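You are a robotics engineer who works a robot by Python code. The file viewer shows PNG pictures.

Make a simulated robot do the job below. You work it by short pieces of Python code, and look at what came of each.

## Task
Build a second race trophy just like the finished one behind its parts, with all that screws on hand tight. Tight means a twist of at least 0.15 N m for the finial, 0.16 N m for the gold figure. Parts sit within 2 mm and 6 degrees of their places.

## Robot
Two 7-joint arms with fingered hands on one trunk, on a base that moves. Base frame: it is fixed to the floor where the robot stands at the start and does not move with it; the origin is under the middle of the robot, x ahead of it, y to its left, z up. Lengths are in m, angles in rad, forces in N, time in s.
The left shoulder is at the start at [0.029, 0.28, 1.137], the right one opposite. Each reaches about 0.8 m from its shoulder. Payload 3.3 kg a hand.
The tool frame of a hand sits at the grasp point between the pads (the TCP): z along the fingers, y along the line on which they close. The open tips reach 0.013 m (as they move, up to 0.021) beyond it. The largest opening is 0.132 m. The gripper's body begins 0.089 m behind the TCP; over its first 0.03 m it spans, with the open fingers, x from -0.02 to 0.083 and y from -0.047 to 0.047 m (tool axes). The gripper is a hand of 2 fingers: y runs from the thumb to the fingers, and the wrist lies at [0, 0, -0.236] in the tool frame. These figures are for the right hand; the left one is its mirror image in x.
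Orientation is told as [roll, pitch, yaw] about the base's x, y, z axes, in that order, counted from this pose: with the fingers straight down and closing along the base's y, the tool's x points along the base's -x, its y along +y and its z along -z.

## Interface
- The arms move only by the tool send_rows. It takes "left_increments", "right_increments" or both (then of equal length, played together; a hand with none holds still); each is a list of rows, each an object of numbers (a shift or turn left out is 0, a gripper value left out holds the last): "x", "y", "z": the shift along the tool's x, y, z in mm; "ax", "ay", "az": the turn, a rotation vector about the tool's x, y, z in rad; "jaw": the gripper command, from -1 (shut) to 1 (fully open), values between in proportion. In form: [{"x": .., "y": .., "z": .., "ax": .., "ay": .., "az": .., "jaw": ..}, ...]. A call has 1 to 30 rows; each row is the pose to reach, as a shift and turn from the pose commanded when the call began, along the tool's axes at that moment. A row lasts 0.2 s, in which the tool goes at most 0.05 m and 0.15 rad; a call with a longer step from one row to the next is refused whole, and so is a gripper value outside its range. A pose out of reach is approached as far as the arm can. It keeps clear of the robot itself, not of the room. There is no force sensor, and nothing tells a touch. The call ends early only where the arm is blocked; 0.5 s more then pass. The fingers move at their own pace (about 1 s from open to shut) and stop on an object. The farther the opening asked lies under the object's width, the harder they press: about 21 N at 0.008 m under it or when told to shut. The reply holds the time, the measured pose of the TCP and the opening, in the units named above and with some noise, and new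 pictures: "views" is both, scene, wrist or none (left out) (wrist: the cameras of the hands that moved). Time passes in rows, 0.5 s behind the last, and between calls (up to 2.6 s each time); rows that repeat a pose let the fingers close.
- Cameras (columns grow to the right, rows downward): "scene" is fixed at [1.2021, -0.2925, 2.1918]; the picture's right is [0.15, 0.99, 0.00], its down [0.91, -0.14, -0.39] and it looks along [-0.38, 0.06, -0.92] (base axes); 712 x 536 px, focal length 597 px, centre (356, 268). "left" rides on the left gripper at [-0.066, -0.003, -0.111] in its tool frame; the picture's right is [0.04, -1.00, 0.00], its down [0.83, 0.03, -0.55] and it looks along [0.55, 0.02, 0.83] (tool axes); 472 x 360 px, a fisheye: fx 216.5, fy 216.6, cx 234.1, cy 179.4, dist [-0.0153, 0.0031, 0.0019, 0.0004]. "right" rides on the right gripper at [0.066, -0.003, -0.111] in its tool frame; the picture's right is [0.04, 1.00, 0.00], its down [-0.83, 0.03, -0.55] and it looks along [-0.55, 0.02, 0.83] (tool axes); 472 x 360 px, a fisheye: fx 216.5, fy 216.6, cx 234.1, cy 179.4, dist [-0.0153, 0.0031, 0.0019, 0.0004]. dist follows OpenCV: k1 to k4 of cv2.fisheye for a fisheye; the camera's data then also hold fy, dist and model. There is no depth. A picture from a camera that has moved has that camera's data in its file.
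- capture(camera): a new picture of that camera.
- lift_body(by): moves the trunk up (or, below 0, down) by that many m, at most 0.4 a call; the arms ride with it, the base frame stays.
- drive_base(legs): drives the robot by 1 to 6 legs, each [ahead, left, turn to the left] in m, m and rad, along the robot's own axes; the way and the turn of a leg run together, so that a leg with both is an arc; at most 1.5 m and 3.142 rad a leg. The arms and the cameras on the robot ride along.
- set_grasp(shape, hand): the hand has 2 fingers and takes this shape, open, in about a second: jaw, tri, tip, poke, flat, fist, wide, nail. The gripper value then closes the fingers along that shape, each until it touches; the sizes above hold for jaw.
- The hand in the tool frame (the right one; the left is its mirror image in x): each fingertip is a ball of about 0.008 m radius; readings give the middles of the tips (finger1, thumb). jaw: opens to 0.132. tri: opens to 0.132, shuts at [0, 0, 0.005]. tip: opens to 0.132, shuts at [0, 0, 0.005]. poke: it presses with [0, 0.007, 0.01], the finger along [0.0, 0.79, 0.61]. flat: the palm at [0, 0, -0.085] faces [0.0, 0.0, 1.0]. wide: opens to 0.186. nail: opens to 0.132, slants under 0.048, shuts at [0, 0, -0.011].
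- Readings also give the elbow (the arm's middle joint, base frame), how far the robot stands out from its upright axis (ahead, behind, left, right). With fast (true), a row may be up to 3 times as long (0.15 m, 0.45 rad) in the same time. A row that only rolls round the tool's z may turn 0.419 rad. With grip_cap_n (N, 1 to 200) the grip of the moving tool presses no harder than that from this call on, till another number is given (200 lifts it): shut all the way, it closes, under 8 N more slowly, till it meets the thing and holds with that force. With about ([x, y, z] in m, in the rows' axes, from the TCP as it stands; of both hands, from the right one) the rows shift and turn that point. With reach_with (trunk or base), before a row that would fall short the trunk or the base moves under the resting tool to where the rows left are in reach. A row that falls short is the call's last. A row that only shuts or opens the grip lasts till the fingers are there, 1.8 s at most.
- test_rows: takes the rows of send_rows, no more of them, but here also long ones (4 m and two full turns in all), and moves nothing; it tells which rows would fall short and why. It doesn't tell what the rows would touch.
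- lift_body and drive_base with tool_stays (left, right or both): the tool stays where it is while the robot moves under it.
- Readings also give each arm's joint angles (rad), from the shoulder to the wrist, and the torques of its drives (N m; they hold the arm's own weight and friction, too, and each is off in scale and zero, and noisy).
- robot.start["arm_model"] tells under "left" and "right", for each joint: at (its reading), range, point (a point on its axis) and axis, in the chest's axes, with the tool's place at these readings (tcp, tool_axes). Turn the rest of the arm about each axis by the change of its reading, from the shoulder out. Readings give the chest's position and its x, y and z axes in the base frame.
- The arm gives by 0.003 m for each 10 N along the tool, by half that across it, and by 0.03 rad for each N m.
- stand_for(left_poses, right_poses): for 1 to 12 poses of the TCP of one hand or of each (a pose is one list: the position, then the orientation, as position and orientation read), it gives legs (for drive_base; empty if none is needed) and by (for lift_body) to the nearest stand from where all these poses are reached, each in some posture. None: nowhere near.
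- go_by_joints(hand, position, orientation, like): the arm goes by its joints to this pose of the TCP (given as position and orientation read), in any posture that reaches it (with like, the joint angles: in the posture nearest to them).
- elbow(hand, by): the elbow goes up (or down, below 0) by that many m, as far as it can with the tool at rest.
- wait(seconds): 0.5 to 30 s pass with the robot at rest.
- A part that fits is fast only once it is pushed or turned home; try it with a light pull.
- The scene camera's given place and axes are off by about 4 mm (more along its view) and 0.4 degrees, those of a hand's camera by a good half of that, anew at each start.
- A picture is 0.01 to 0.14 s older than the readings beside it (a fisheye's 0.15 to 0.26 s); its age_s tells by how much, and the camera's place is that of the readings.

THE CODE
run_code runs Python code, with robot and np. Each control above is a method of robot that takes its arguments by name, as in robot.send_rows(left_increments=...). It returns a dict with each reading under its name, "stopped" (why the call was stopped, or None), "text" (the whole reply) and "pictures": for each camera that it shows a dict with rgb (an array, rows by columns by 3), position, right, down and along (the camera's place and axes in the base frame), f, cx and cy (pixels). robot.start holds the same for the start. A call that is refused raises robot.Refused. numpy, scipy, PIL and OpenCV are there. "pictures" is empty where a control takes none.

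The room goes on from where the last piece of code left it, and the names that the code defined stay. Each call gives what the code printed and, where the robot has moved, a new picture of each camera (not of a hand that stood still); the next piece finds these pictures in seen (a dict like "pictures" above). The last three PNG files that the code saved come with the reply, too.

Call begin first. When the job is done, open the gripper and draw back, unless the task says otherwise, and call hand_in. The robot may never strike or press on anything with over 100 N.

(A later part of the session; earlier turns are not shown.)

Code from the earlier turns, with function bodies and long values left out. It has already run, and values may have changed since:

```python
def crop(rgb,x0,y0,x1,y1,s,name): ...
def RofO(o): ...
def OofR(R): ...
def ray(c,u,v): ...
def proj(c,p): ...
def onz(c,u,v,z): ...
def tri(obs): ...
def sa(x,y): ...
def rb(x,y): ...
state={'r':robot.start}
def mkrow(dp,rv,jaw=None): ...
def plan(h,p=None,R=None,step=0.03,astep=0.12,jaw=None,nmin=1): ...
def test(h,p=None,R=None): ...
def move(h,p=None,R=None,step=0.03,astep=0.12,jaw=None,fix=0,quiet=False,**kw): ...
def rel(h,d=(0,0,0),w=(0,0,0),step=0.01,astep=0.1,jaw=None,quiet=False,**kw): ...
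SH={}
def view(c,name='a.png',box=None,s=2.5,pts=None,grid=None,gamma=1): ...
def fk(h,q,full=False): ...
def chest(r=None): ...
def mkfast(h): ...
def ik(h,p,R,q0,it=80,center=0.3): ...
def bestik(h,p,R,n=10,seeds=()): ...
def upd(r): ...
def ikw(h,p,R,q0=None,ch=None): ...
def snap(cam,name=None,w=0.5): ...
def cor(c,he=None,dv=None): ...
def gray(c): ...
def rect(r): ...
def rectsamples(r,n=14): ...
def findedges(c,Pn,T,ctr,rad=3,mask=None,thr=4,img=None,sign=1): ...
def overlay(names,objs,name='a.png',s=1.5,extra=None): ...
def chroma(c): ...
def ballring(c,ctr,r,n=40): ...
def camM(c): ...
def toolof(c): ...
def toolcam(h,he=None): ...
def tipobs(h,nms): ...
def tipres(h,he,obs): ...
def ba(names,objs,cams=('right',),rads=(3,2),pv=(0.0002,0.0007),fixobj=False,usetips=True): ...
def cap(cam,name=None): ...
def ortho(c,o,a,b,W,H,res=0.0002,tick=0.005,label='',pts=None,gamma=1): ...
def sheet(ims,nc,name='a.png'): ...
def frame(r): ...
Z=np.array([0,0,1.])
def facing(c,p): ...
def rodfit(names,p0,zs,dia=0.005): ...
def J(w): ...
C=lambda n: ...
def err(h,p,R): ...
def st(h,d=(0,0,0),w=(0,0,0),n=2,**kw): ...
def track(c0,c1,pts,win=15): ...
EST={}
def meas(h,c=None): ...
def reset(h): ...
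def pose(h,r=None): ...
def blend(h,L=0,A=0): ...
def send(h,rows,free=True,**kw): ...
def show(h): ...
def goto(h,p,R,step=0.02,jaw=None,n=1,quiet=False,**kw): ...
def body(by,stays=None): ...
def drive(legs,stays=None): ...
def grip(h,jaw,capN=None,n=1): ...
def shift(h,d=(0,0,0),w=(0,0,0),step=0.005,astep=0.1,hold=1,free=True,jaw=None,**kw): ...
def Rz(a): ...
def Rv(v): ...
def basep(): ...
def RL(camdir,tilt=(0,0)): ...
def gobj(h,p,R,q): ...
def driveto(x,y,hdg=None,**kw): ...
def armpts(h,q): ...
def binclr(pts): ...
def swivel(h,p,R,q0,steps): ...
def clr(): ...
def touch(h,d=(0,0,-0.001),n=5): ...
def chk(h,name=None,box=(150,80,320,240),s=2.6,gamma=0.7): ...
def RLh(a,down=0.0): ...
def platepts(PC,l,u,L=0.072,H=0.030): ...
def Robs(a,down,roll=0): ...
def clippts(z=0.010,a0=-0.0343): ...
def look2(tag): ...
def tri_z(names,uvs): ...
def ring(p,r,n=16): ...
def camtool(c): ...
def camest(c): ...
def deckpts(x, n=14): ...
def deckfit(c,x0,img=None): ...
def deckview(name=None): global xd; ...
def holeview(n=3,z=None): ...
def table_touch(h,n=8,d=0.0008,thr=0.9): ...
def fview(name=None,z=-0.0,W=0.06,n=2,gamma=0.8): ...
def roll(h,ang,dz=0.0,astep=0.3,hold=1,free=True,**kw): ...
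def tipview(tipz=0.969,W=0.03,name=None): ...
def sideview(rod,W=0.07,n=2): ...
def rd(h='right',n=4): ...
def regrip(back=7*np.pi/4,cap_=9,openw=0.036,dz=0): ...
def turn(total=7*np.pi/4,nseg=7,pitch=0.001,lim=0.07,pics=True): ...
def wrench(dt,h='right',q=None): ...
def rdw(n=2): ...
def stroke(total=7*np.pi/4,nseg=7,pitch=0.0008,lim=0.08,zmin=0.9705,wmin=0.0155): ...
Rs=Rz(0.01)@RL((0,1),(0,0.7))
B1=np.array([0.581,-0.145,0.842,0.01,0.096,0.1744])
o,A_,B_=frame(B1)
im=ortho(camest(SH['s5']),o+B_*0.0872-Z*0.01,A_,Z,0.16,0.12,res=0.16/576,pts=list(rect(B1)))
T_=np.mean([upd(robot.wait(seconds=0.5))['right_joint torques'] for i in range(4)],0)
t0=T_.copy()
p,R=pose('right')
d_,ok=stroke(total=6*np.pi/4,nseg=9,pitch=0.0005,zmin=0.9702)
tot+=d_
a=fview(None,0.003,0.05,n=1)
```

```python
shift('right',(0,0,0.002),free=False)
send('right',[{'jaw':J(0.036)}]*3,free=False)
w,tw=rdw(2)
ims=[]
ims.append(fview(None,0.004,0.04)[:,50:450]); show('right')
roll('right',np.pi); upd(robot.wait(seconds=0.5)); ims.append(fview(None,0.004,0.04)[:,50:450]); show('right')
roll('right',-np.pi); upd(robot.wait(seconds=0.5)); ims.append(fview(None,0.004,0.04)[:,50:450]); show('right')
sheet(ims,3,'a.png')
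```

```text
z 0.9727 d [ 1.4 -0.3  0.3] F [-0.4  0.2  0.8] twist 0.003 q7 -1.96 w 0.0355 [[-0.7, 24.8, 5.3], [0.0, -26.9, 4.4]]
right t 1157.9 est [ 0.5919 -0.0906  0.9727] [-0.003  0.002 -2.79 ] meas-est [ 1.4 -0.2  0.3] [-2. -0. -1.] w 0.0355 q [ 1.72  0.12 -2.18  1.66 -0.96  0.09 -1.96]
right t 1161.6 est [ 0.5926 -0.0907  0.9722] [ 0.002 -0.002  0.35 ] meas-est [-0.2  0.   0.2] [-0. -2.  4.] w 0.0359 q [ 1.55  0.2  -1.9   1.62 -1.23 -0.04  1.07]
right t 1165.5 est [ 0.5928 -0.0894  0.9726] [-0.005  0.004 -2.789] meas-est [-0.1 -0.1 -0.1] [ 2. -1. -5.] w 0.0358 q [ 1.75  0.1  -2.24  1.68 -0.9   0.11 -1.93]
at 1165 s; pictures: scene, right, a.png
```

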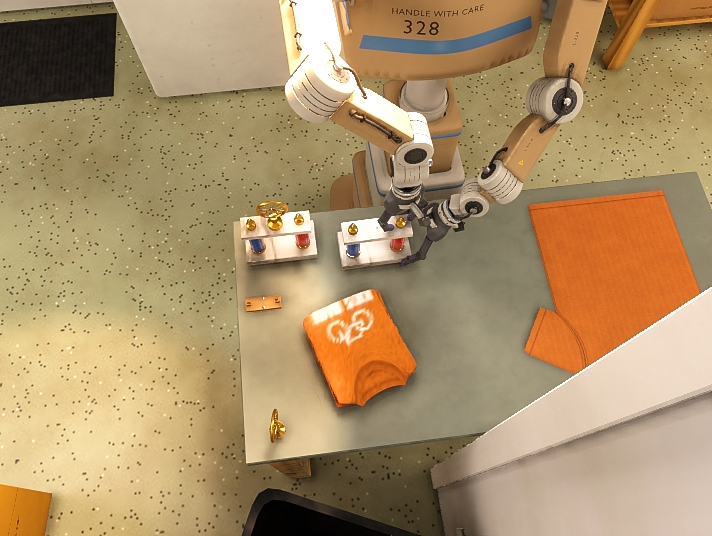

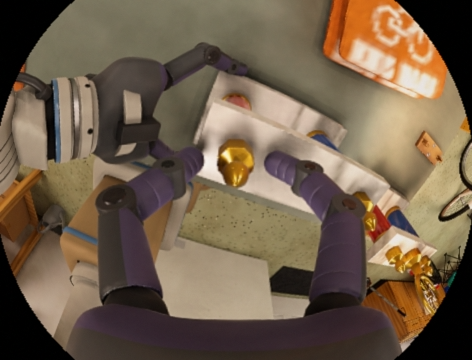

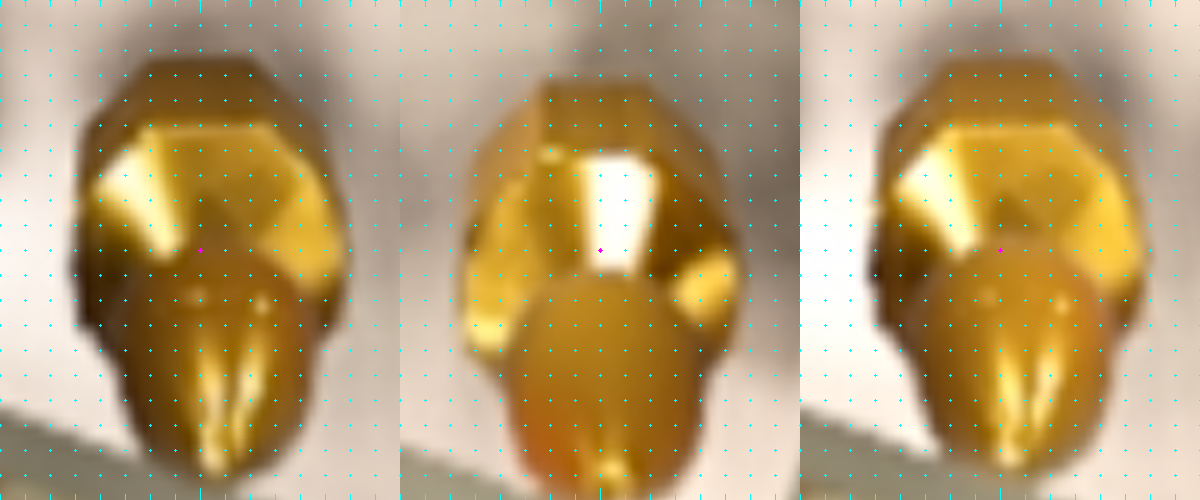

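```python
p,R=pose('right'); shift('right',R@np.array([0.001,0.00035,0])+[0,0,0.9721-p[2]],free=False)
roll('right',-np.pi/4,free=False)
def bite(capN=11):
    grip('right',-1,capN=7,n=2)
    if state['r']['right_gripper_width']<0.016: return False
    shift('right',(0,0,-0.0015),free=False)
    grip('right',-1,capN=capN,n=2)
    return state['r']['right_gripper_width']>0.016
ok=bite(); w,tw=rdw(1); a=fview(None,0.003,0.05,n=1)
if ok: d_,ok=stroke(total=6*np.pi/4,nseg=9,pitch=0.0004,zmin=0.9702); tot+=d_
b=fview(None,0.003,0.05,n=1); print(tot); sheet([a,b],2,'a.png')
```

```text
width 0.0079 [[-0.0001, 0.0198, 0.0067], [0.0004, -0.0181, 0.0072]]
z 0.9721 d [-0.7  1.4  3.5] F [  5.4  -1.3 -10.2] twist 0.003 q7 -2.68 w 0.0003 [[0.5, 18.8, 8.3], [-0.1, -16.7, 7.8]]
17.016960206944713
at 1169 s; pictures: scene, right, a.png
```

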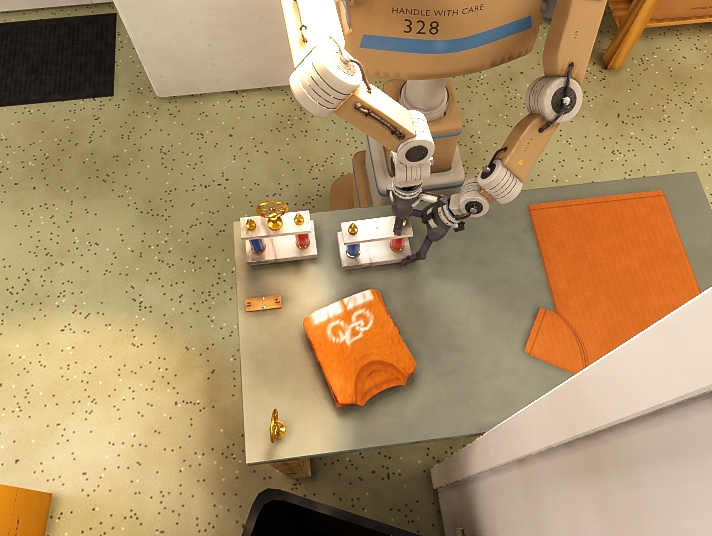

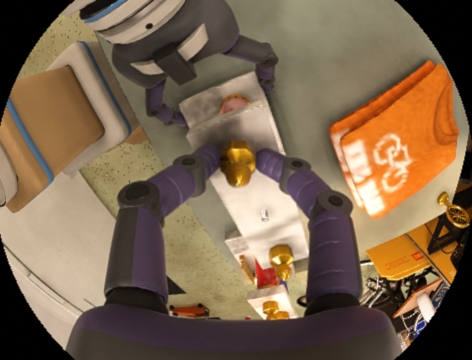

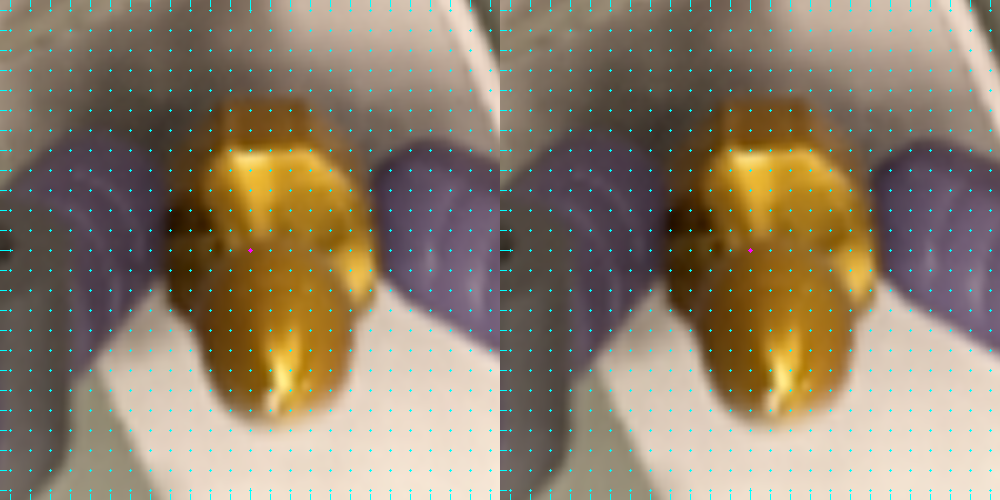

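```python
shift('right',(0,0,0.0015),free=False)
send('right',[{'jaw':J(0.034)}]*3,free=False)
roll('right',np.pi/4,free=False)
w,tw=rdw(3); a=fview(None,0.004,0.05)
shift('right',(0,0,-0.0008),free=False); w,tw=rdw(2)
send('right',[{'jaw':J(0.024)}]*3,free=False); w,tw=rdw(2)
send('right',[{'jaw':J(0.017)}]*3,free=False,grip_cap_n=12); w,tw=rdw(2)
b=fview(None,0.004,0.05); sheet([a,b],2,'a.png')
```

```text
z 0.9736 d [0.  0.4 0.5] F [-0.5  0.2  0.8] twist -0.010 q7 -1.96 w 0.0338 [[0.1, 25.2, 4.6], [-0.1, -25.7, 5.1]]
z 0.9728 d [-0.  -0.7  0.1] F [-0.4  0.3  0.6] twist 0.003 q7 -1.97 w 0.0338 [[0.1, 25.2, 4.6], [-0.1, -25.7, 5.1]]
z 0.9728 d [-0.1 -0.7  0.1] F [-0.6  0.3  0.9] twist 0.013 q7 -1.97 w 0.0238 [[-0.5, 19.8, 5.5], [0.6, -21.4, 4.9]]
z 0.9728 d [ 0.1 -1.  -0.7] F [-0.8  1.3  1.2] twist 0.013 q7 -1.97 w 0.0192 [[0.3, 15.9, 5.0], [-0.2, -16.4, 3.5]]
at 1181 s; pictures: scene, right, a.png
```

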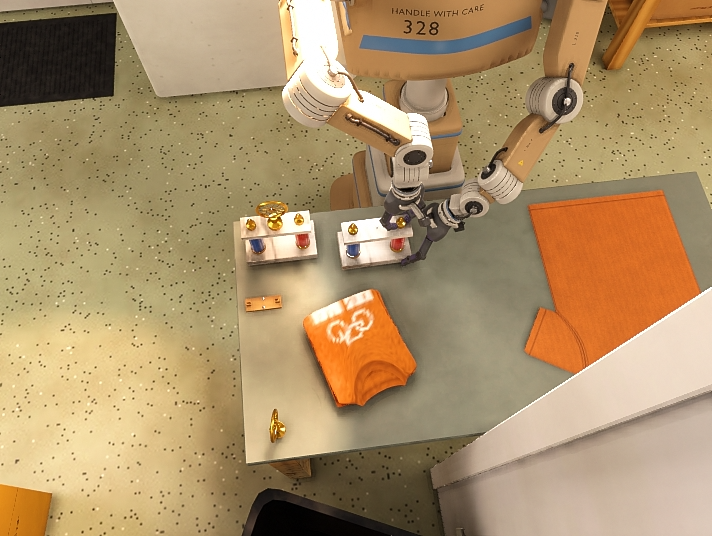

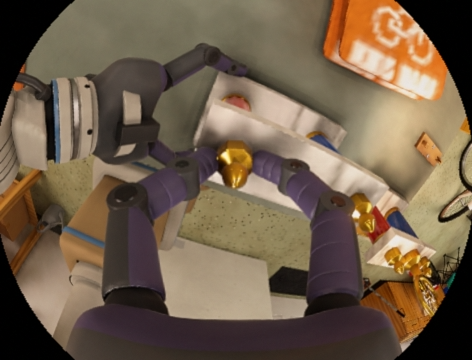

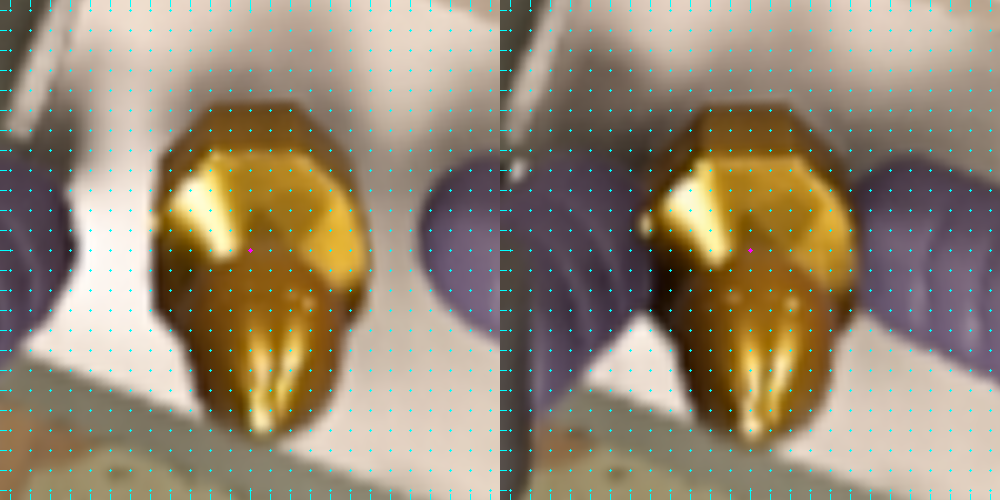

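```python
shift('right',(0,0,-0.0015),free=False); w,tw=rdw(1)
send('right',[{'jaw':J(0.0155)}]*2,free=False); w,tw=rdw(1)
d_,ok=stroke(total=5*np.pi/4,nseg=8,pitch=0.0010,zmin=0.9702); tot+=d_
b=fview(None,0.003,0.05,n=1); print(tot); sheet([b],1,'a.png')
```

```text
z 0.9713 d [ 0.1 -1.3  1.3] F [ 0.4  2.  -1.6] twist -0.007 q7 -1.97 w 0.0194 [[0.3, 15.9, 5.0], [-0.2, -16.4, 3.5]]
z 0.9713 d [ 0.2 -1.3  1. ] F [ 0.5  2.  -1.2] twist 0.003 q7 -1.97 w 0.0197 [[-0.2, 15.9, 4.0], [0.6, -15.8, 4.7]]
z 0.9712 d [ 0.3 -0.8  0.5] F [-2.7  2.7  0.6] twist 0.033 q7 -1.51 w 0.0197 [[-0.2, 15.9, 4.0], [0.6, -15.8, 4.7]]
z 0.9711 d [ 0.3 -1.1  1. ] F [-0.8  3.   1. ] twist -0.007 q7 -1.06 w 0.0198 [[-0.2, 15.9, 4.0], [0.6, -15.8, 4.7]]
z 0.9711 d [ 0.2 -0.6  0.5] F [-2.5  0.5  1.6] twist -0.027 q7 -0.60 w 0.02 [[-0.4, 15.0, 4.1], [0.4, -16.8, 4.0]]
z 0.9710 d [ 0.3 -1.   0.5] F [-0.4 -0.1  1.9] twist -0.007 q7 -0.14 w 0.02 [[0.7, 16.2, 4.4], [0.4, -16.8, 4.0]]
z 0.9709 d [ 0.8 -1.6 -0.4] F [-1.1  0.6  0.9] twist -0.027 q7 0.35 w 0.016 [[-0.3, 14.6, 4.5], [-0.3, -15.9, 4.3]]
z 0.9708 d [-0.3 -1.3  1.4] F [-1.9  0.7 -3.8] twist -0.007 q7 0.84 w 0.0169 [[-0.3, 16.5, 4.6], [-0.4, -17.0, 5.3]]
z 0.9708 d [-1.  -0.7  1.2] F [-2.5  0.6 -3.1] twist -0.007 q7 1.35 w 0.0185 [[0.2, 18.0, 5.6], [0.8, -17.7, 5.1]]
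z 0.9707 d [-0.5 -0.4  2.1] F [-2.2  1.2 -6.3] twist 0.003 q7 1.83 w 0.0183 [[0.2, 18.0, 5.6], [0.8, -17.7, 5.1]]
20.943951023931955
at 1197 s; pictures: scene, right, a.png
```

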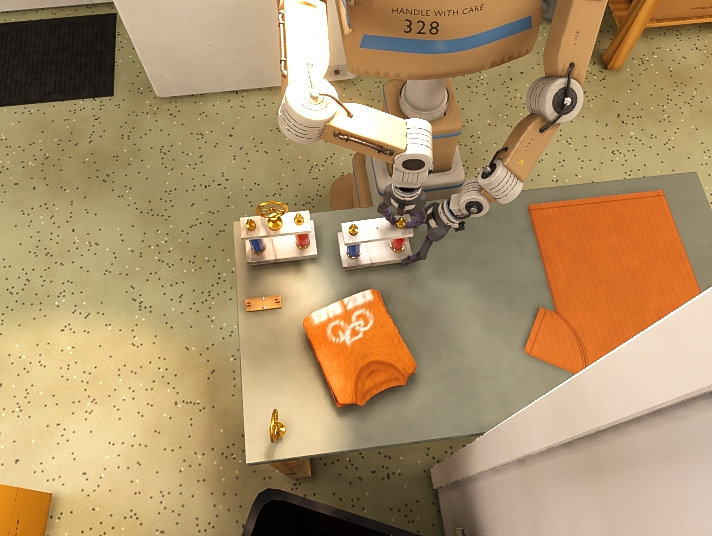

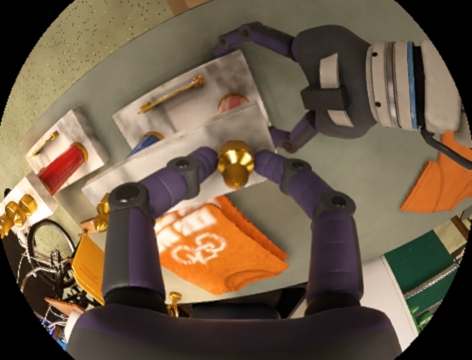

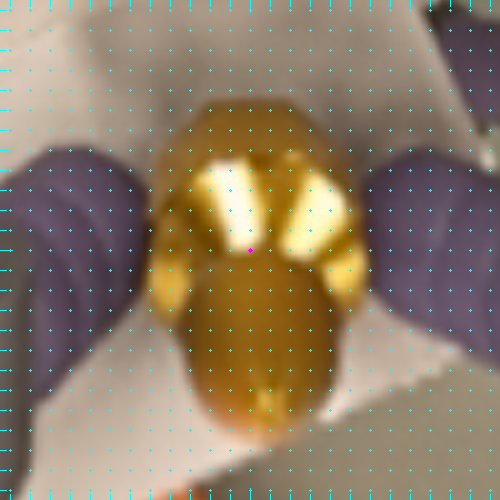

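```python
def regrip2(back,zclose=0.9726,push=0.0013,capN=12):
    shift('right',(0,0,zclose+0.0006-EST['right'][0][2]),free=False)
    send('right',[{'jaw':J(0.034)}]*2,free=False)
    roll('right',-back,astep=0.35,free=False)
    shift('right',(0,0,-0.0006),free=False)
    a=fview(None,0.004,0.05,n=1)
    send('right',[{'jaw':J(0.024)}]*2,free=False)
    send('right',[{'jaw':J(0.017)}]*3,free=False,grip_cap_n=capN); rdw(1)
    grip('right',-1,capN=capN,n=2)
    shift('right',(0,0,-push),free=False); rdw(1)
    return a
a=regrip2(5*np.pi/4)
d_,ok=stroke(total=5*np.pi/4,nseg=10,pitch=0.0008,zmin=0.9705,lim=0.07); tot+=d_
b=fview(None,0.003,0.05,n=1); print(tot); sheet([a,b],2,'a.png')
```

```text
z 0.9726 d [ 0.  -1.1  0.3] F [0.  0.3 0.5] twist -0.007 q7 -1.93 w 0.0191 [[0.1, 16.0, 5.2], [0.2, -17.4, 4.3]]
width 0.0181 [[0.0001, 0.016, 0.0052], [0.0002, -0.0174, 0.0043]]
z 0.9713 d [-0.6 -0.3  0.1] F [-1.5  0.1 -1.6] twist 0.003 q7 -1.93 w 0.019 [[0.1, 16.0, 5.2], [-0.3, -15.8, 4.4]]
z 0.9713 d [ 0.8 -0.  -0.3] F [-0.3  0.5 -3. ] twist 0.023 q7 -1.58 w 0.019 [[0.1, 16.0, 5.2], [-0.3, -15.8, 4.4]]
z 0.9712 d [-0.2  1.1  0.2] F [ 0.2  0.8 -2.1] twist 0.023 q7 -1.22 w 0.019 [[0.1, 16.0, 5.2], [-0.3, -15.8, 4.4]]
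z 0.9712 d [0.4 0.9 0.3] F [-0.9 -1.  -1.6] twist 0.003 q7 -0.85 w 0.019 [[0.1, 16.0, 5.2], [-0.3, -15.8, 4.4]]
z 0.9711 d [-0.8  0.9 -0.2] F [-3.  -2.   1.1] twist 0.033 q7 -0.48 w 0.019 [[-0.3, 15.5, 4.4], [-0.6, -17.0, 4.8]]
z 0.9711 d [ 0.1  0.7 -0.2] F [-1.2 -1.7 -0.8] twist 0.003 q7 -0.12 w 0.019 [[-0.3, 15.5, 4.4], [0.1, -16.7, 4.5]]
z 0.9710 d [-0.4 -0.4  1.8] F [-3.6  0.8 -3.8] twist 0.063 q7 0.26 w 0.0135 [[0.0, 18.1, 5.7], [0.2, -18.7, 6.1]]
stop 0.043000000000000003 0.063
23.3001455141243
at 1216 s; pictures: scene, right, a.png
```

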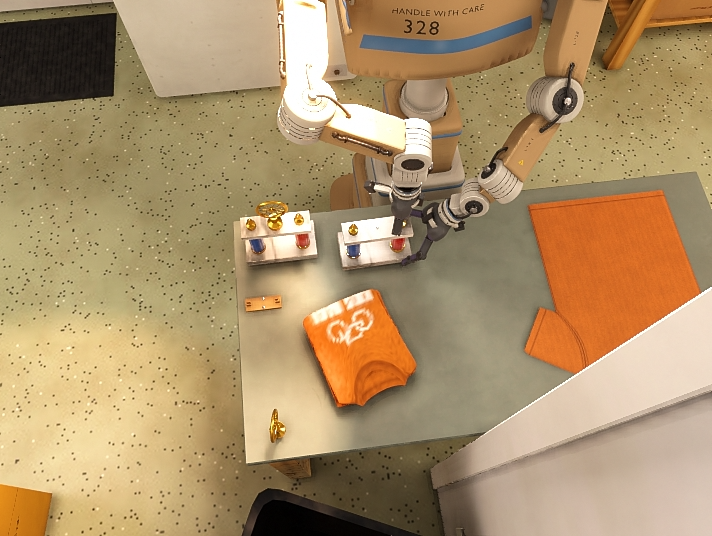

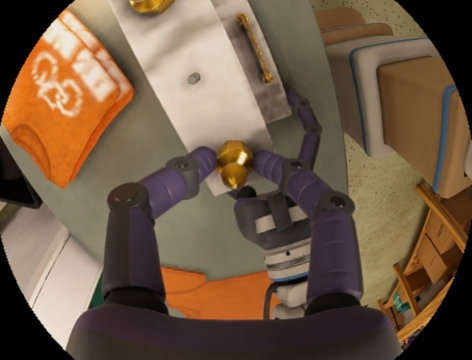

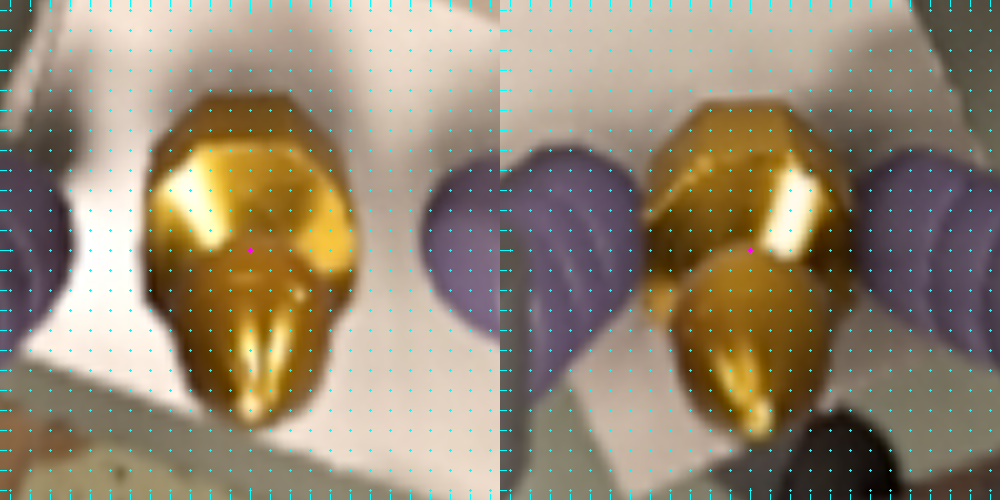

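```python
def tighten(n=6,step=0.13,tmax=0.3):
    ims=[fview(None,0.003,0.05,n=1)[:,120:380]]; tws=[]
    for i in range(n):
        roll('right',step,free=False); w,tw=rdw(2); tws.append(tw); ims.append(fview(None,0.003,0.05,n=1)[:,120:380])
        if tw>tmax or state['r']['right_gripper_width']<0.0160 or np.linalg.norm(w[:2])>6: break
    return ims,tws
a=regrip2(np.pi/4+0.03,zclose=0.9722,push=0.0008,capN=17)
ims,tws=tighten(7)
sheet(ims,4,'b.png'); sheet([a],1,'a.png')
```

```text
z 0.9722 d [ 0.1 -1.3  0.1] F [-1.2  0.7  2.2] twist 0.003 q7 -0.52 w 0.02 [[0.1, 15.4, 3.9], [0.4, -17.3, 4.2]]
width 0.0195 [[-0.0006, 0.0151, 0.0043], [0.0004, -0.0173, 0.0042]]
z 0.9714 d [ 0.2 -1.1  0.4] F [-0.   2.3  1.3] twist -0.007 q7 -0.52 w 0.0198 [[-0.6, 15.1, 4.3], [0.4, -17.3, 4.2]]
z 0.9714 d [-0.1 -0.6  0.8] F [-0.4  0.9  1.4] twist -0.002 q7 -0.41 w 0.0194 [[-0.6, 15.1, 4.3], [0.4, -17.3, 4.2]]
z 0.9714 d [ 0.1 -0.6  0.4] F [-3.5  0.4  1.7] twist 0.013 q7 -0.27 w 0.0193 [[-0.6, 15.1, 4.3], [0.4, -17.3, 4.2]]
z 0.9714 d [ 0.4 -0.3  0.4] F [-4.3  0.3  1.9] twist 0.013 q7 -0.15 w 0.0193 [[-0.6, 15.1, 4.3], [0.4, -17.3, 4.2]]
z 0.9714 d [ 0.2 -0.3  0.5] F [-1.5  0.1  1.5] twist 0.013 q7 -0.02 w 0.0193 [[-0.6, 15.1, 4.3], [0.4, -17.3, 4.2]]
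z 0.9714 d [ 0.5 -0.   0.3] F [-1.   0.1  1.6] twist -0.007 q7 0.09 w 0.0193 [[-0.6, 15.1, 4.3], [0.4, -17.3, 4.2]]
z 0.9714 d [ 0.6 -0.5  0.1] F [-0.4 -0.2  1.8] twist 0.008 q7 0.21 w 0.0193 [[-0.6, 15.1, 4.3], [0.4, -17.3, 4.2]]
z 0.9714 d [0.4 0.6 0.7] F [-0.4 -0.3  1.9] twist 0.013 q7 0.35 w 0.0192 [[-0.6, 15.1, 4.3], [0.4, -17.3, 4.2]]
at 1235 s; pictures: scene, right, b.png, a.png
```

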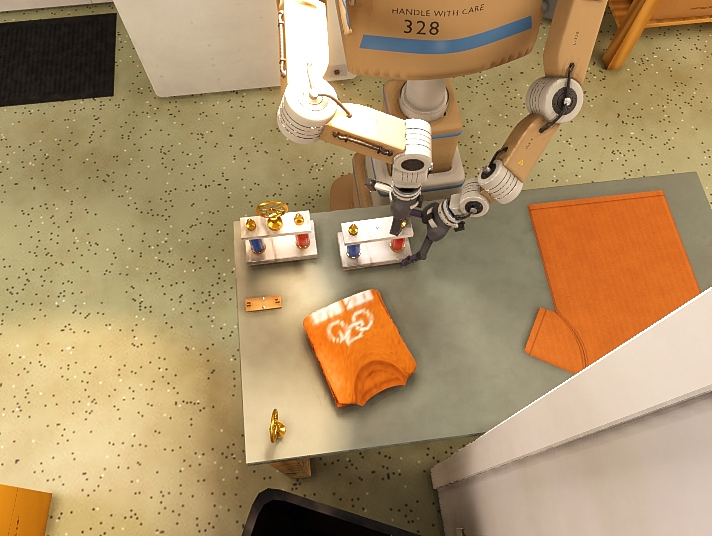

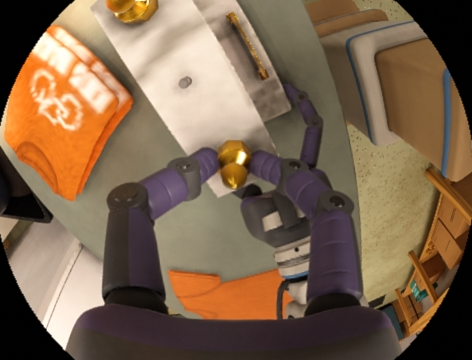

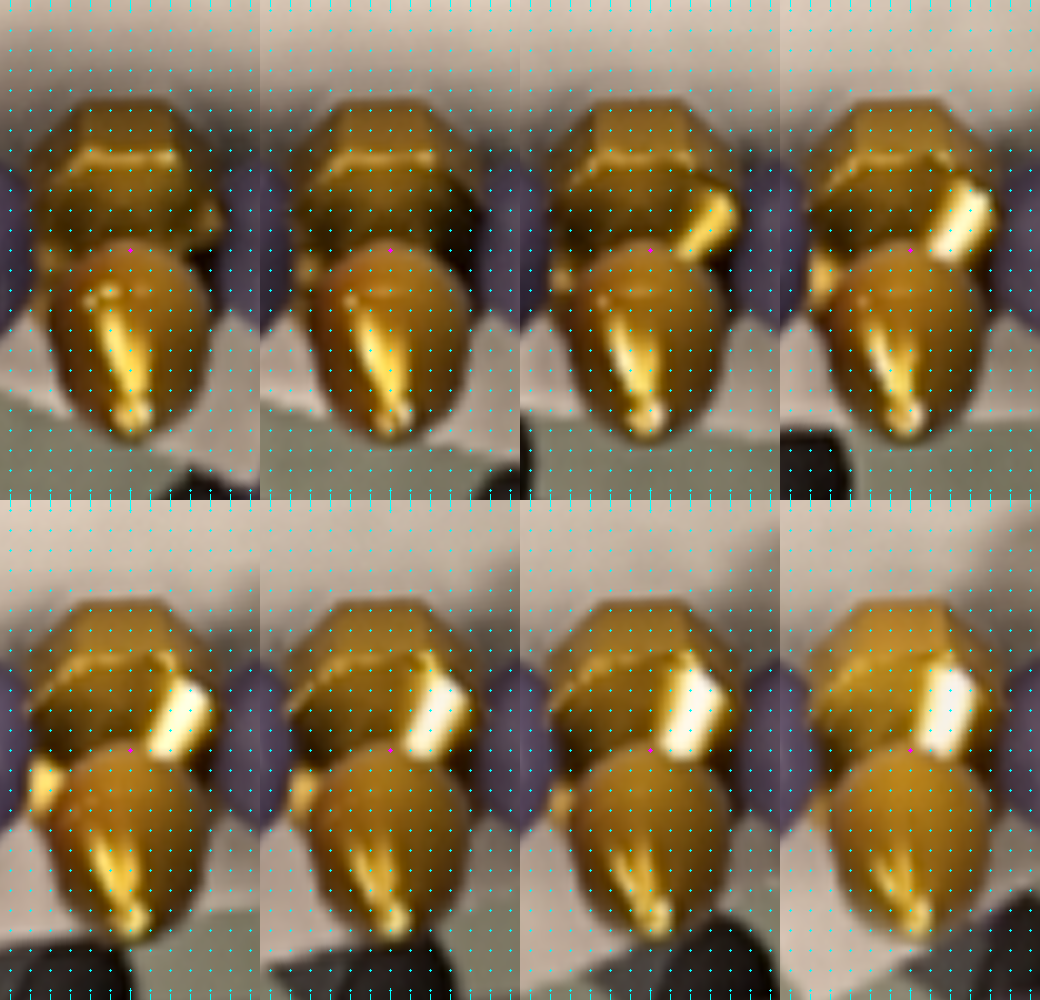

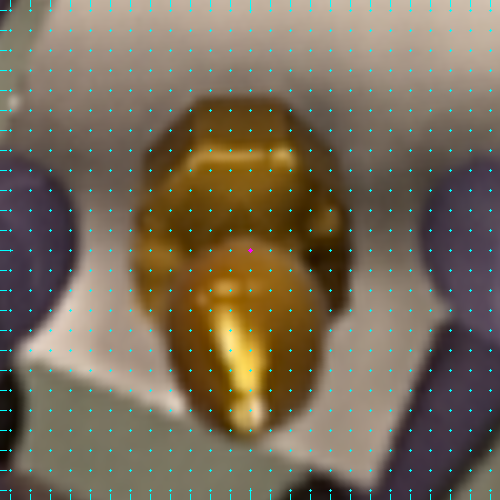

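```python
ims,tws=tighten(8,step=0.28,tmax=0.1)
sheet(ims,5,'b.png')
```

```text
z 0.9714 d [ 0.8 -0.   1. ] F [-0.  -0.4  1.3] twist 0.008 q7 0.64 w 0.0192 [[-0.6, 15.1, 4.3], [0.9, -16.4, 5.0]]
z 0.9714 d [ 0.2 -0.   0.9] F [-0.3 -0.5  2. ] twist -0.007 q7 0.91 w 0.0192 [[-0.6, 15.1, 4.3], [0.9, -16.4, 5.0]]
z 0.9714 d [ 0.4  0.4 -0.2] F [-4.  -1.2  2.8] twist 0.018 q7 1.20 w 0.0172 [[0.4, 13.8, 4.2], [-0.3, -13.1, 2.6]]
z 0.9714 d [ 0.5  0.3 -0.3] F [-4.4 -0.8  4.6] twist 0.048 q7 1.47 w 0.0169 [[0.4, 13.8, 4.2], [-0.3, -13.1, 2.6]]
z 0.9714 d [-0.2 -0.8  2.1] F [-1.7  1.8 -5. ] twist 0.028 q7 1.76 w 0.0085 [[-0.2, 18.9, 6.2], [-0.3, -16.0, 7.6]]
at 1243 s; pictures: scene, right, b.png
```

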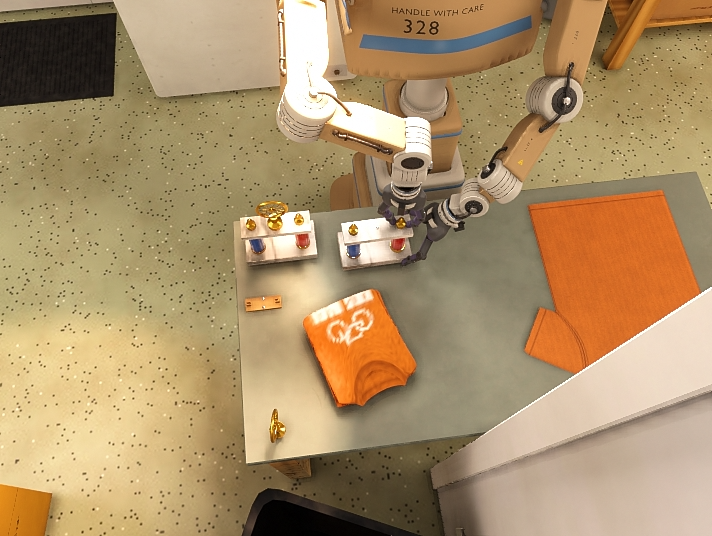

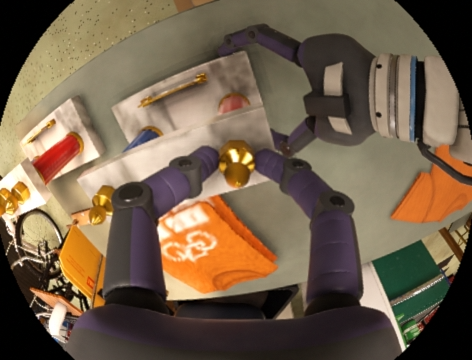

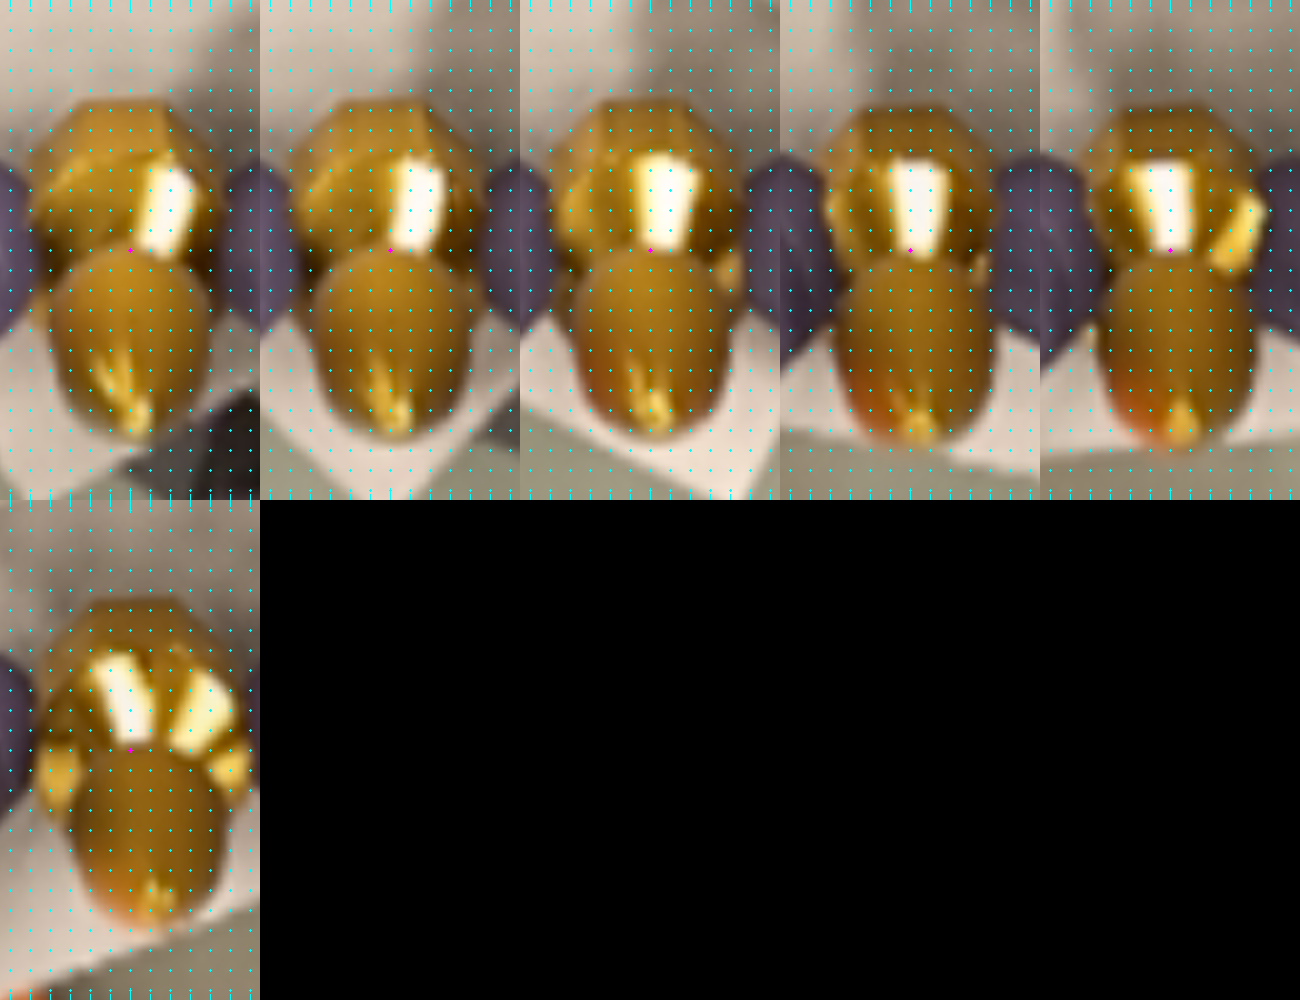

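```python
a=regrip2(np.pi*3/4+0.03,zclose=0.9720,push=0.0009,capN=17)
ims,tws=tighten(8,step=0.16,tmax=0.28)
sheet(ims,5,'b.png'); sheet([a],1,'a.png')
```

```text
z 0.9720 d [-0.1 -0.4 -1.3] F [0.  0.3 0. ] twist -0.007 q7 -0.48 w 0.0207 [[0.5, 14.3, 3.9], [0.0, -18.2, 3.4]]
width 0.0198 [[0.0005, 0.0143, 0.0039], [-0.0003, -0.0169, 0.0039]]
z 0.9711 d [-0.2 -0.6  0.1] F [-2.1 -0.2 -0.5] twist -0.007 q7 -0.48 w 0.0198 [[0.5, 14.3, 3.9], [-0.3, -16.9, 3.9]]
z 0.9711 d [ 0.2 -1.2 -0.2] F [0.8 0.  0.3] twist 0.063 q7 -0.34 w 0.0179 [[0.4, 12.0, 3.0], [-0.1, -14.2, 3.1]]
z 0.9711 d [-0.9 -0.5 -0.7] F [-2.4 -0.6  2.4] twist 0.083 q7 -0.19 w 0.0176 [[0.4, 12.0, 3.0], [-0.3, -15.3, 2.4]]
z 0.9711 d [-0.4 -0.4 -0. ] F [-3.2 -0.5  3.2] twist 0.113 q7 -0.04 w 0.0175 [[0.4, 12.0, 3.0], [-0.3, -15.3, 2.4]]
z 0.9711 d [ 0.4 -0.   0.9] F [-0.3 -0.7  0.3] twist 0.098 q7 0.10 w 0.0158 [[0.2, 11.7, 3.5], [-0.3, -15.3, 2.4]]
at 1259 s; pictures: scene, right, b.png, a.png
```

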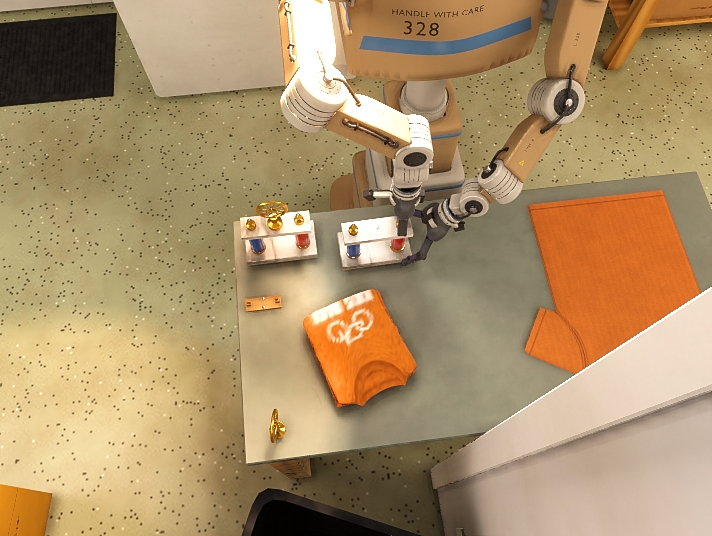

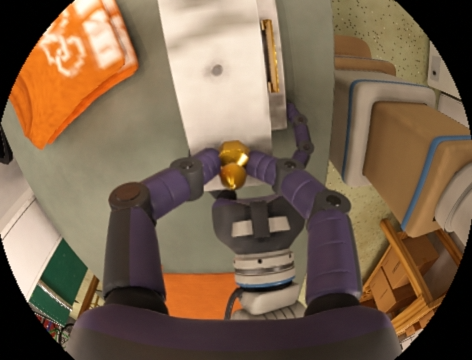

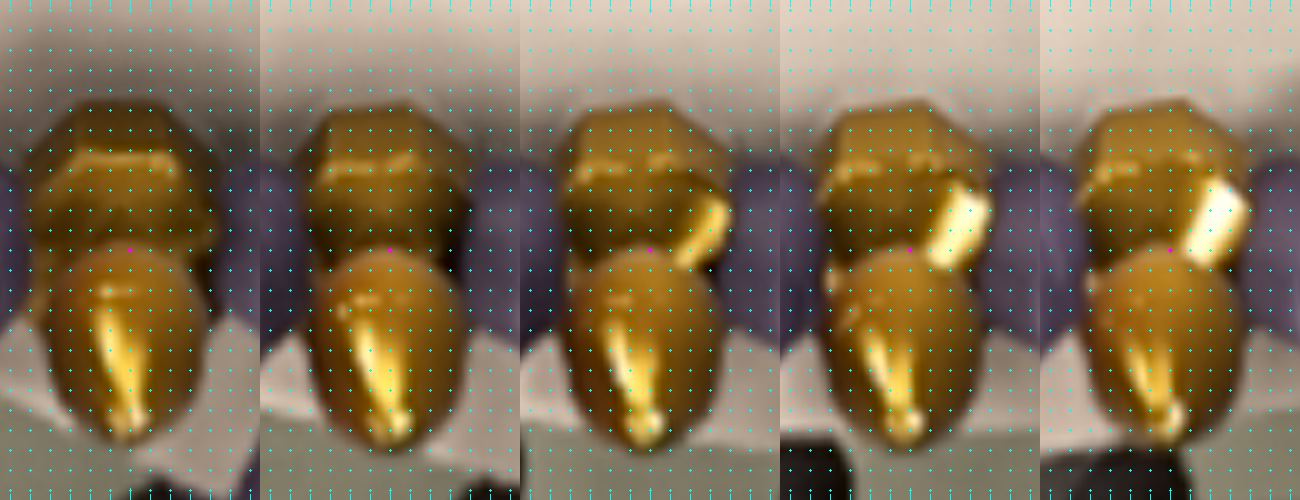

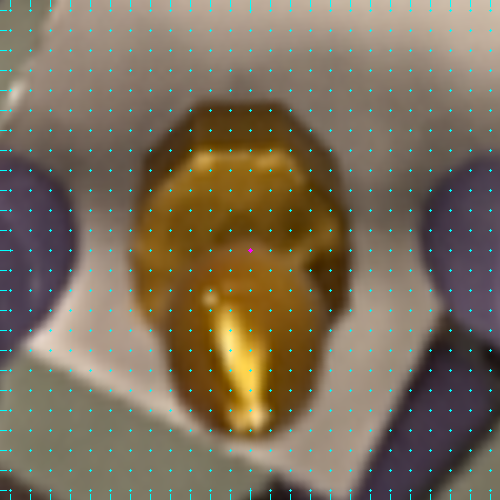

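```python
def lowgrip(back,dxy=(0,0)):
    shift('right',(0,0,0.9726-EST['right'][0][2]),free=False)
    send('right',[{'jaw':J(0.03)}]*2,free=False)
    roll('right',-back,astep=0.35,free=False)
    p,R=pose('right'); shift('right',R@np.array([dxy[0],dxy[1],0])+[0,0,-0.0008],free=False)
    a=fview(None,0.003,0.05,n=1)
    send('right',[{'jaw':J(0.024)}]*2,free=False)
    w0,tw=rdw(2)
    for i in range(6):
        shift('right',(0,0,-0.0005),free=False); w,tw=rdw(1)
        if w[2]-w0[2]<-1.8: break
    send('right',[{'jaw':J(0.017)}]*2,free=False,grip_cap_n=17); rdw(1)
    grip('right',-1,capN=17,n=2); w,tw=rdw(1)
    for i in range(3):
        if w[2]-w0[2]>-3 and state['r']['right_gripper_width']>0.016: shift('right',(0,0,-0.0005),free=False); w,tw=rdw(1)
    return a
a=lowgrip(0.22,(0,-0.0008))
if state['r']['right_gripper_width']>0.016:
    ims,tws=tighten(6,step=0.15,tmax=0.28); sheet(ims,4,'b.png')
sheet([a],1,'a.png')
```

```text
z 0.9718 d [-0.9  0.4  0.2] F [-1.   0.4  0.3] twist 0.008 q7 -0.10 w 0.0237 [[0.8, 18.8, 5.4], [0.2, -20.8, 4.6]]
z 0.9713 d [-0.9  0.4  0.7] F [-1.   0.5  0.3] twist -0.007 q7 -0.10 w 0.0237 [[0.8, 18.8, 5.4], [0.2, -20.8, 4.6]]
z 0.9708 d [-0.9  0.4  1.2] F [-0.9  0.4  0.4] twist 0.003 q7 -0.10 w 0.0237 [[0.8, 18.8, 5.4], [0.2, -20.8, 4.6]]
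z 0.9703 d [-0.6  0.4  1.6] F [-0.5  0.4 -2.1] twist 0.013 q7 -0.10 w 0.0247 [[0.7, 19.8, 5.1], [0.2, -20.8, 4.6]]
z 0.9703 d [-0.6 -0.2  1.9] F [-1.3  0.4 -3.8] twist -0.007 q7 -0.10 w 0.0156 [[-0.8, 17.0, 5.7], [-0.8, -16.6, 4.5]]
width 0.0149 [[0.0006, 0.0125, 0.0041], [0.0004, -0.0137, 0.003]]
z 0.9703 d [-0.9 -1.   0.6] F [ 0.1 -0.1 -0.5] twist -0.027 q7 -0.11 w 0.0145 [[0.6, 12.5, 4.1], [0.4, -13.7, 3.0]]
at 1271 s; pictures: scene, right, a.png
```

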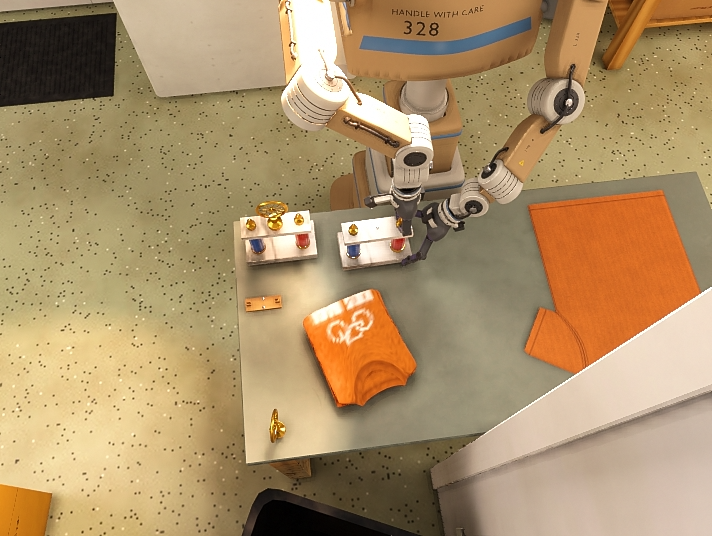

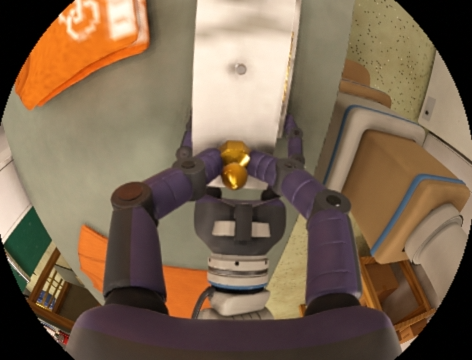

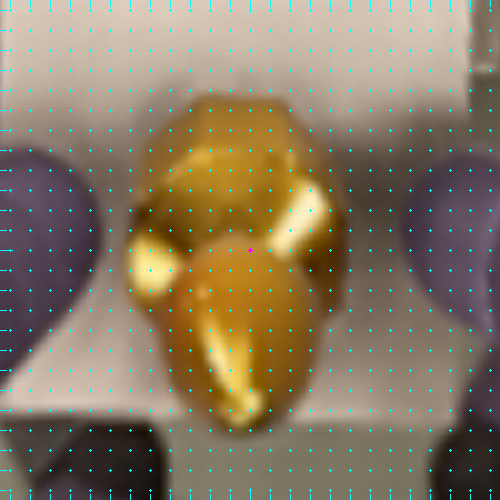

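```python
def tighten(n=6,step=0.13,tmax=0.3,wmin=0.011):
    ims=[fview(None,0.003,0.05,n=1)[:,120:380]]; tws=[]
    for i in range(n):
        roll('right',step,free=False); w,tw=rdw(2); tws.append(tw); ims.append(fview(None,0.003,0.05,n=1)[:,120:380])
        if tw>tmax or state['r']['right_gripper_width']<wmin or np.linalg.norm(w[:2])>6.5: break
    return ims,tws
shift('right',(0,0,-0.0005),free=False)
ims,tws=tighten(7,step=0.15,tmax=0.28); sheet(ims,4,'b.png')
```

```text
z 0.9698 d [ 2.2 -1.1  4.2] F [-3.1  1.2 -8.6] twist 0.063 q7 0.04 w 0.0086 [[0.4, 21.6, 6.9], [-0.6, -15.1, 7.6]]
at 1273 s; pictures: scene, right, b.png
```

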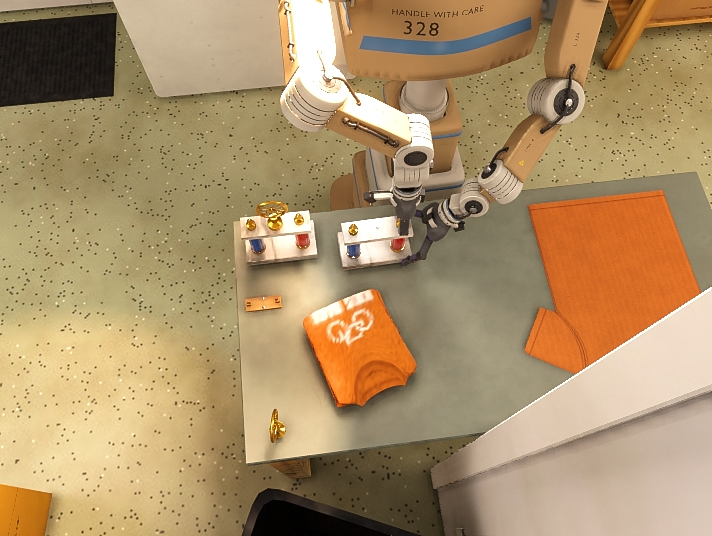

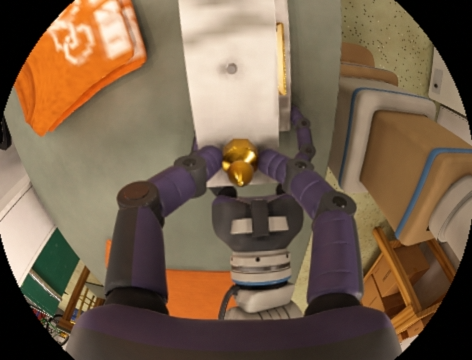

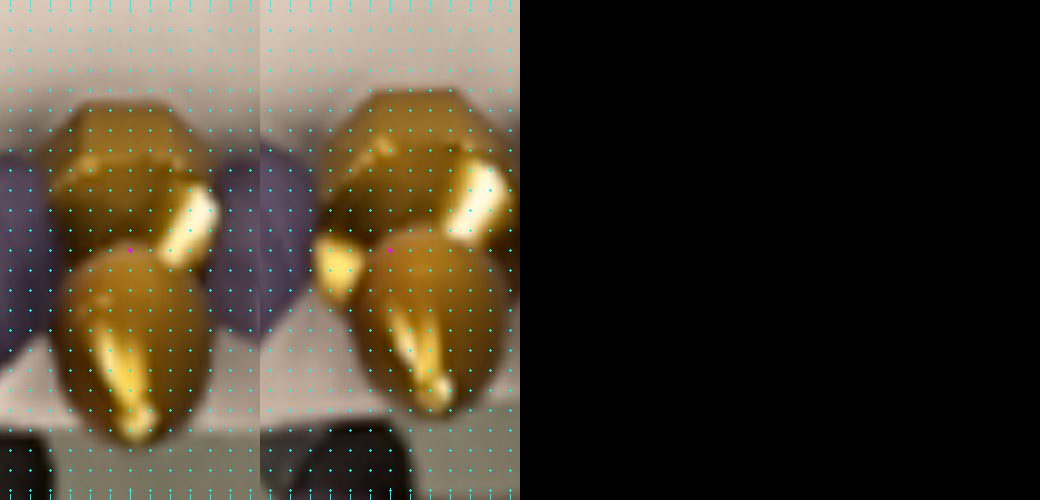

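```python
shift('right',(0,0,0.003),free=False)
send('right',[{'jaw':J(0.036)}]*3,free=False)
ims=[]
roll('right',-np.pi/2-0.05); upd(robot.wait(seconds=0.5)); ims.append(fview(None,0.004,0.04)[:,50:450]); show('right')
roll('right',np.pi/2); upd(robot.wait(seconds=0.5)); ims.append(fview(None,0.004,0.04)[:,50:450]); show('right')
roll('right',np.pi/2); upd(robot.wait(seconds=0.5)); ims.append(fview(None,0.004,0.04)[:,50:450]); show('right')
sheet(ims,3,'a.png'); r=state['r']; print(r['left_joint torques'],r['left_fingertips'],r['left_gripper_width'])
```

```text
right t 1277.5 est [ 0.594  -0.0892  0.9727] [-0.006  0.001  3.08 ] meas-est [-0.2  0.1 -0.2] [ 1. -0. -2.] w 0.0366 q [ 1.75  0.1  -2.24  1.67 -0.9   0.11 -1.52]
right t 1279.7 est [ 0.5954 -0.0905  0.9726] [-0.004 -0.005  1.508] meas-est [0.2 0.5 0.2] [-0. -2.  0.] w 0.0366 q [ 1.6   0.18 -1.99  1.62 -1.15 -0.01 -0.07]
right t 1281.9 est [ 0.5947 -0.0897  0.9718] [ 0.003 -0.005 -0.062] meas-est [-0.5  0.2 -0.6] [-2.  1.  2.] w 0.0364 q [ 1.53  0.2  -1.88  1.6  -1.25 -0.06  1.46]
[10.9, -4.44, 3.34, 3.01, 0.62, 0.63, 0.07] [[-0.0004, 0.0522, 0.005], [-0.0005, -0.0545, 0.005]] 0.0882
at 1282 s; pictures: scene, right, a.png
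```

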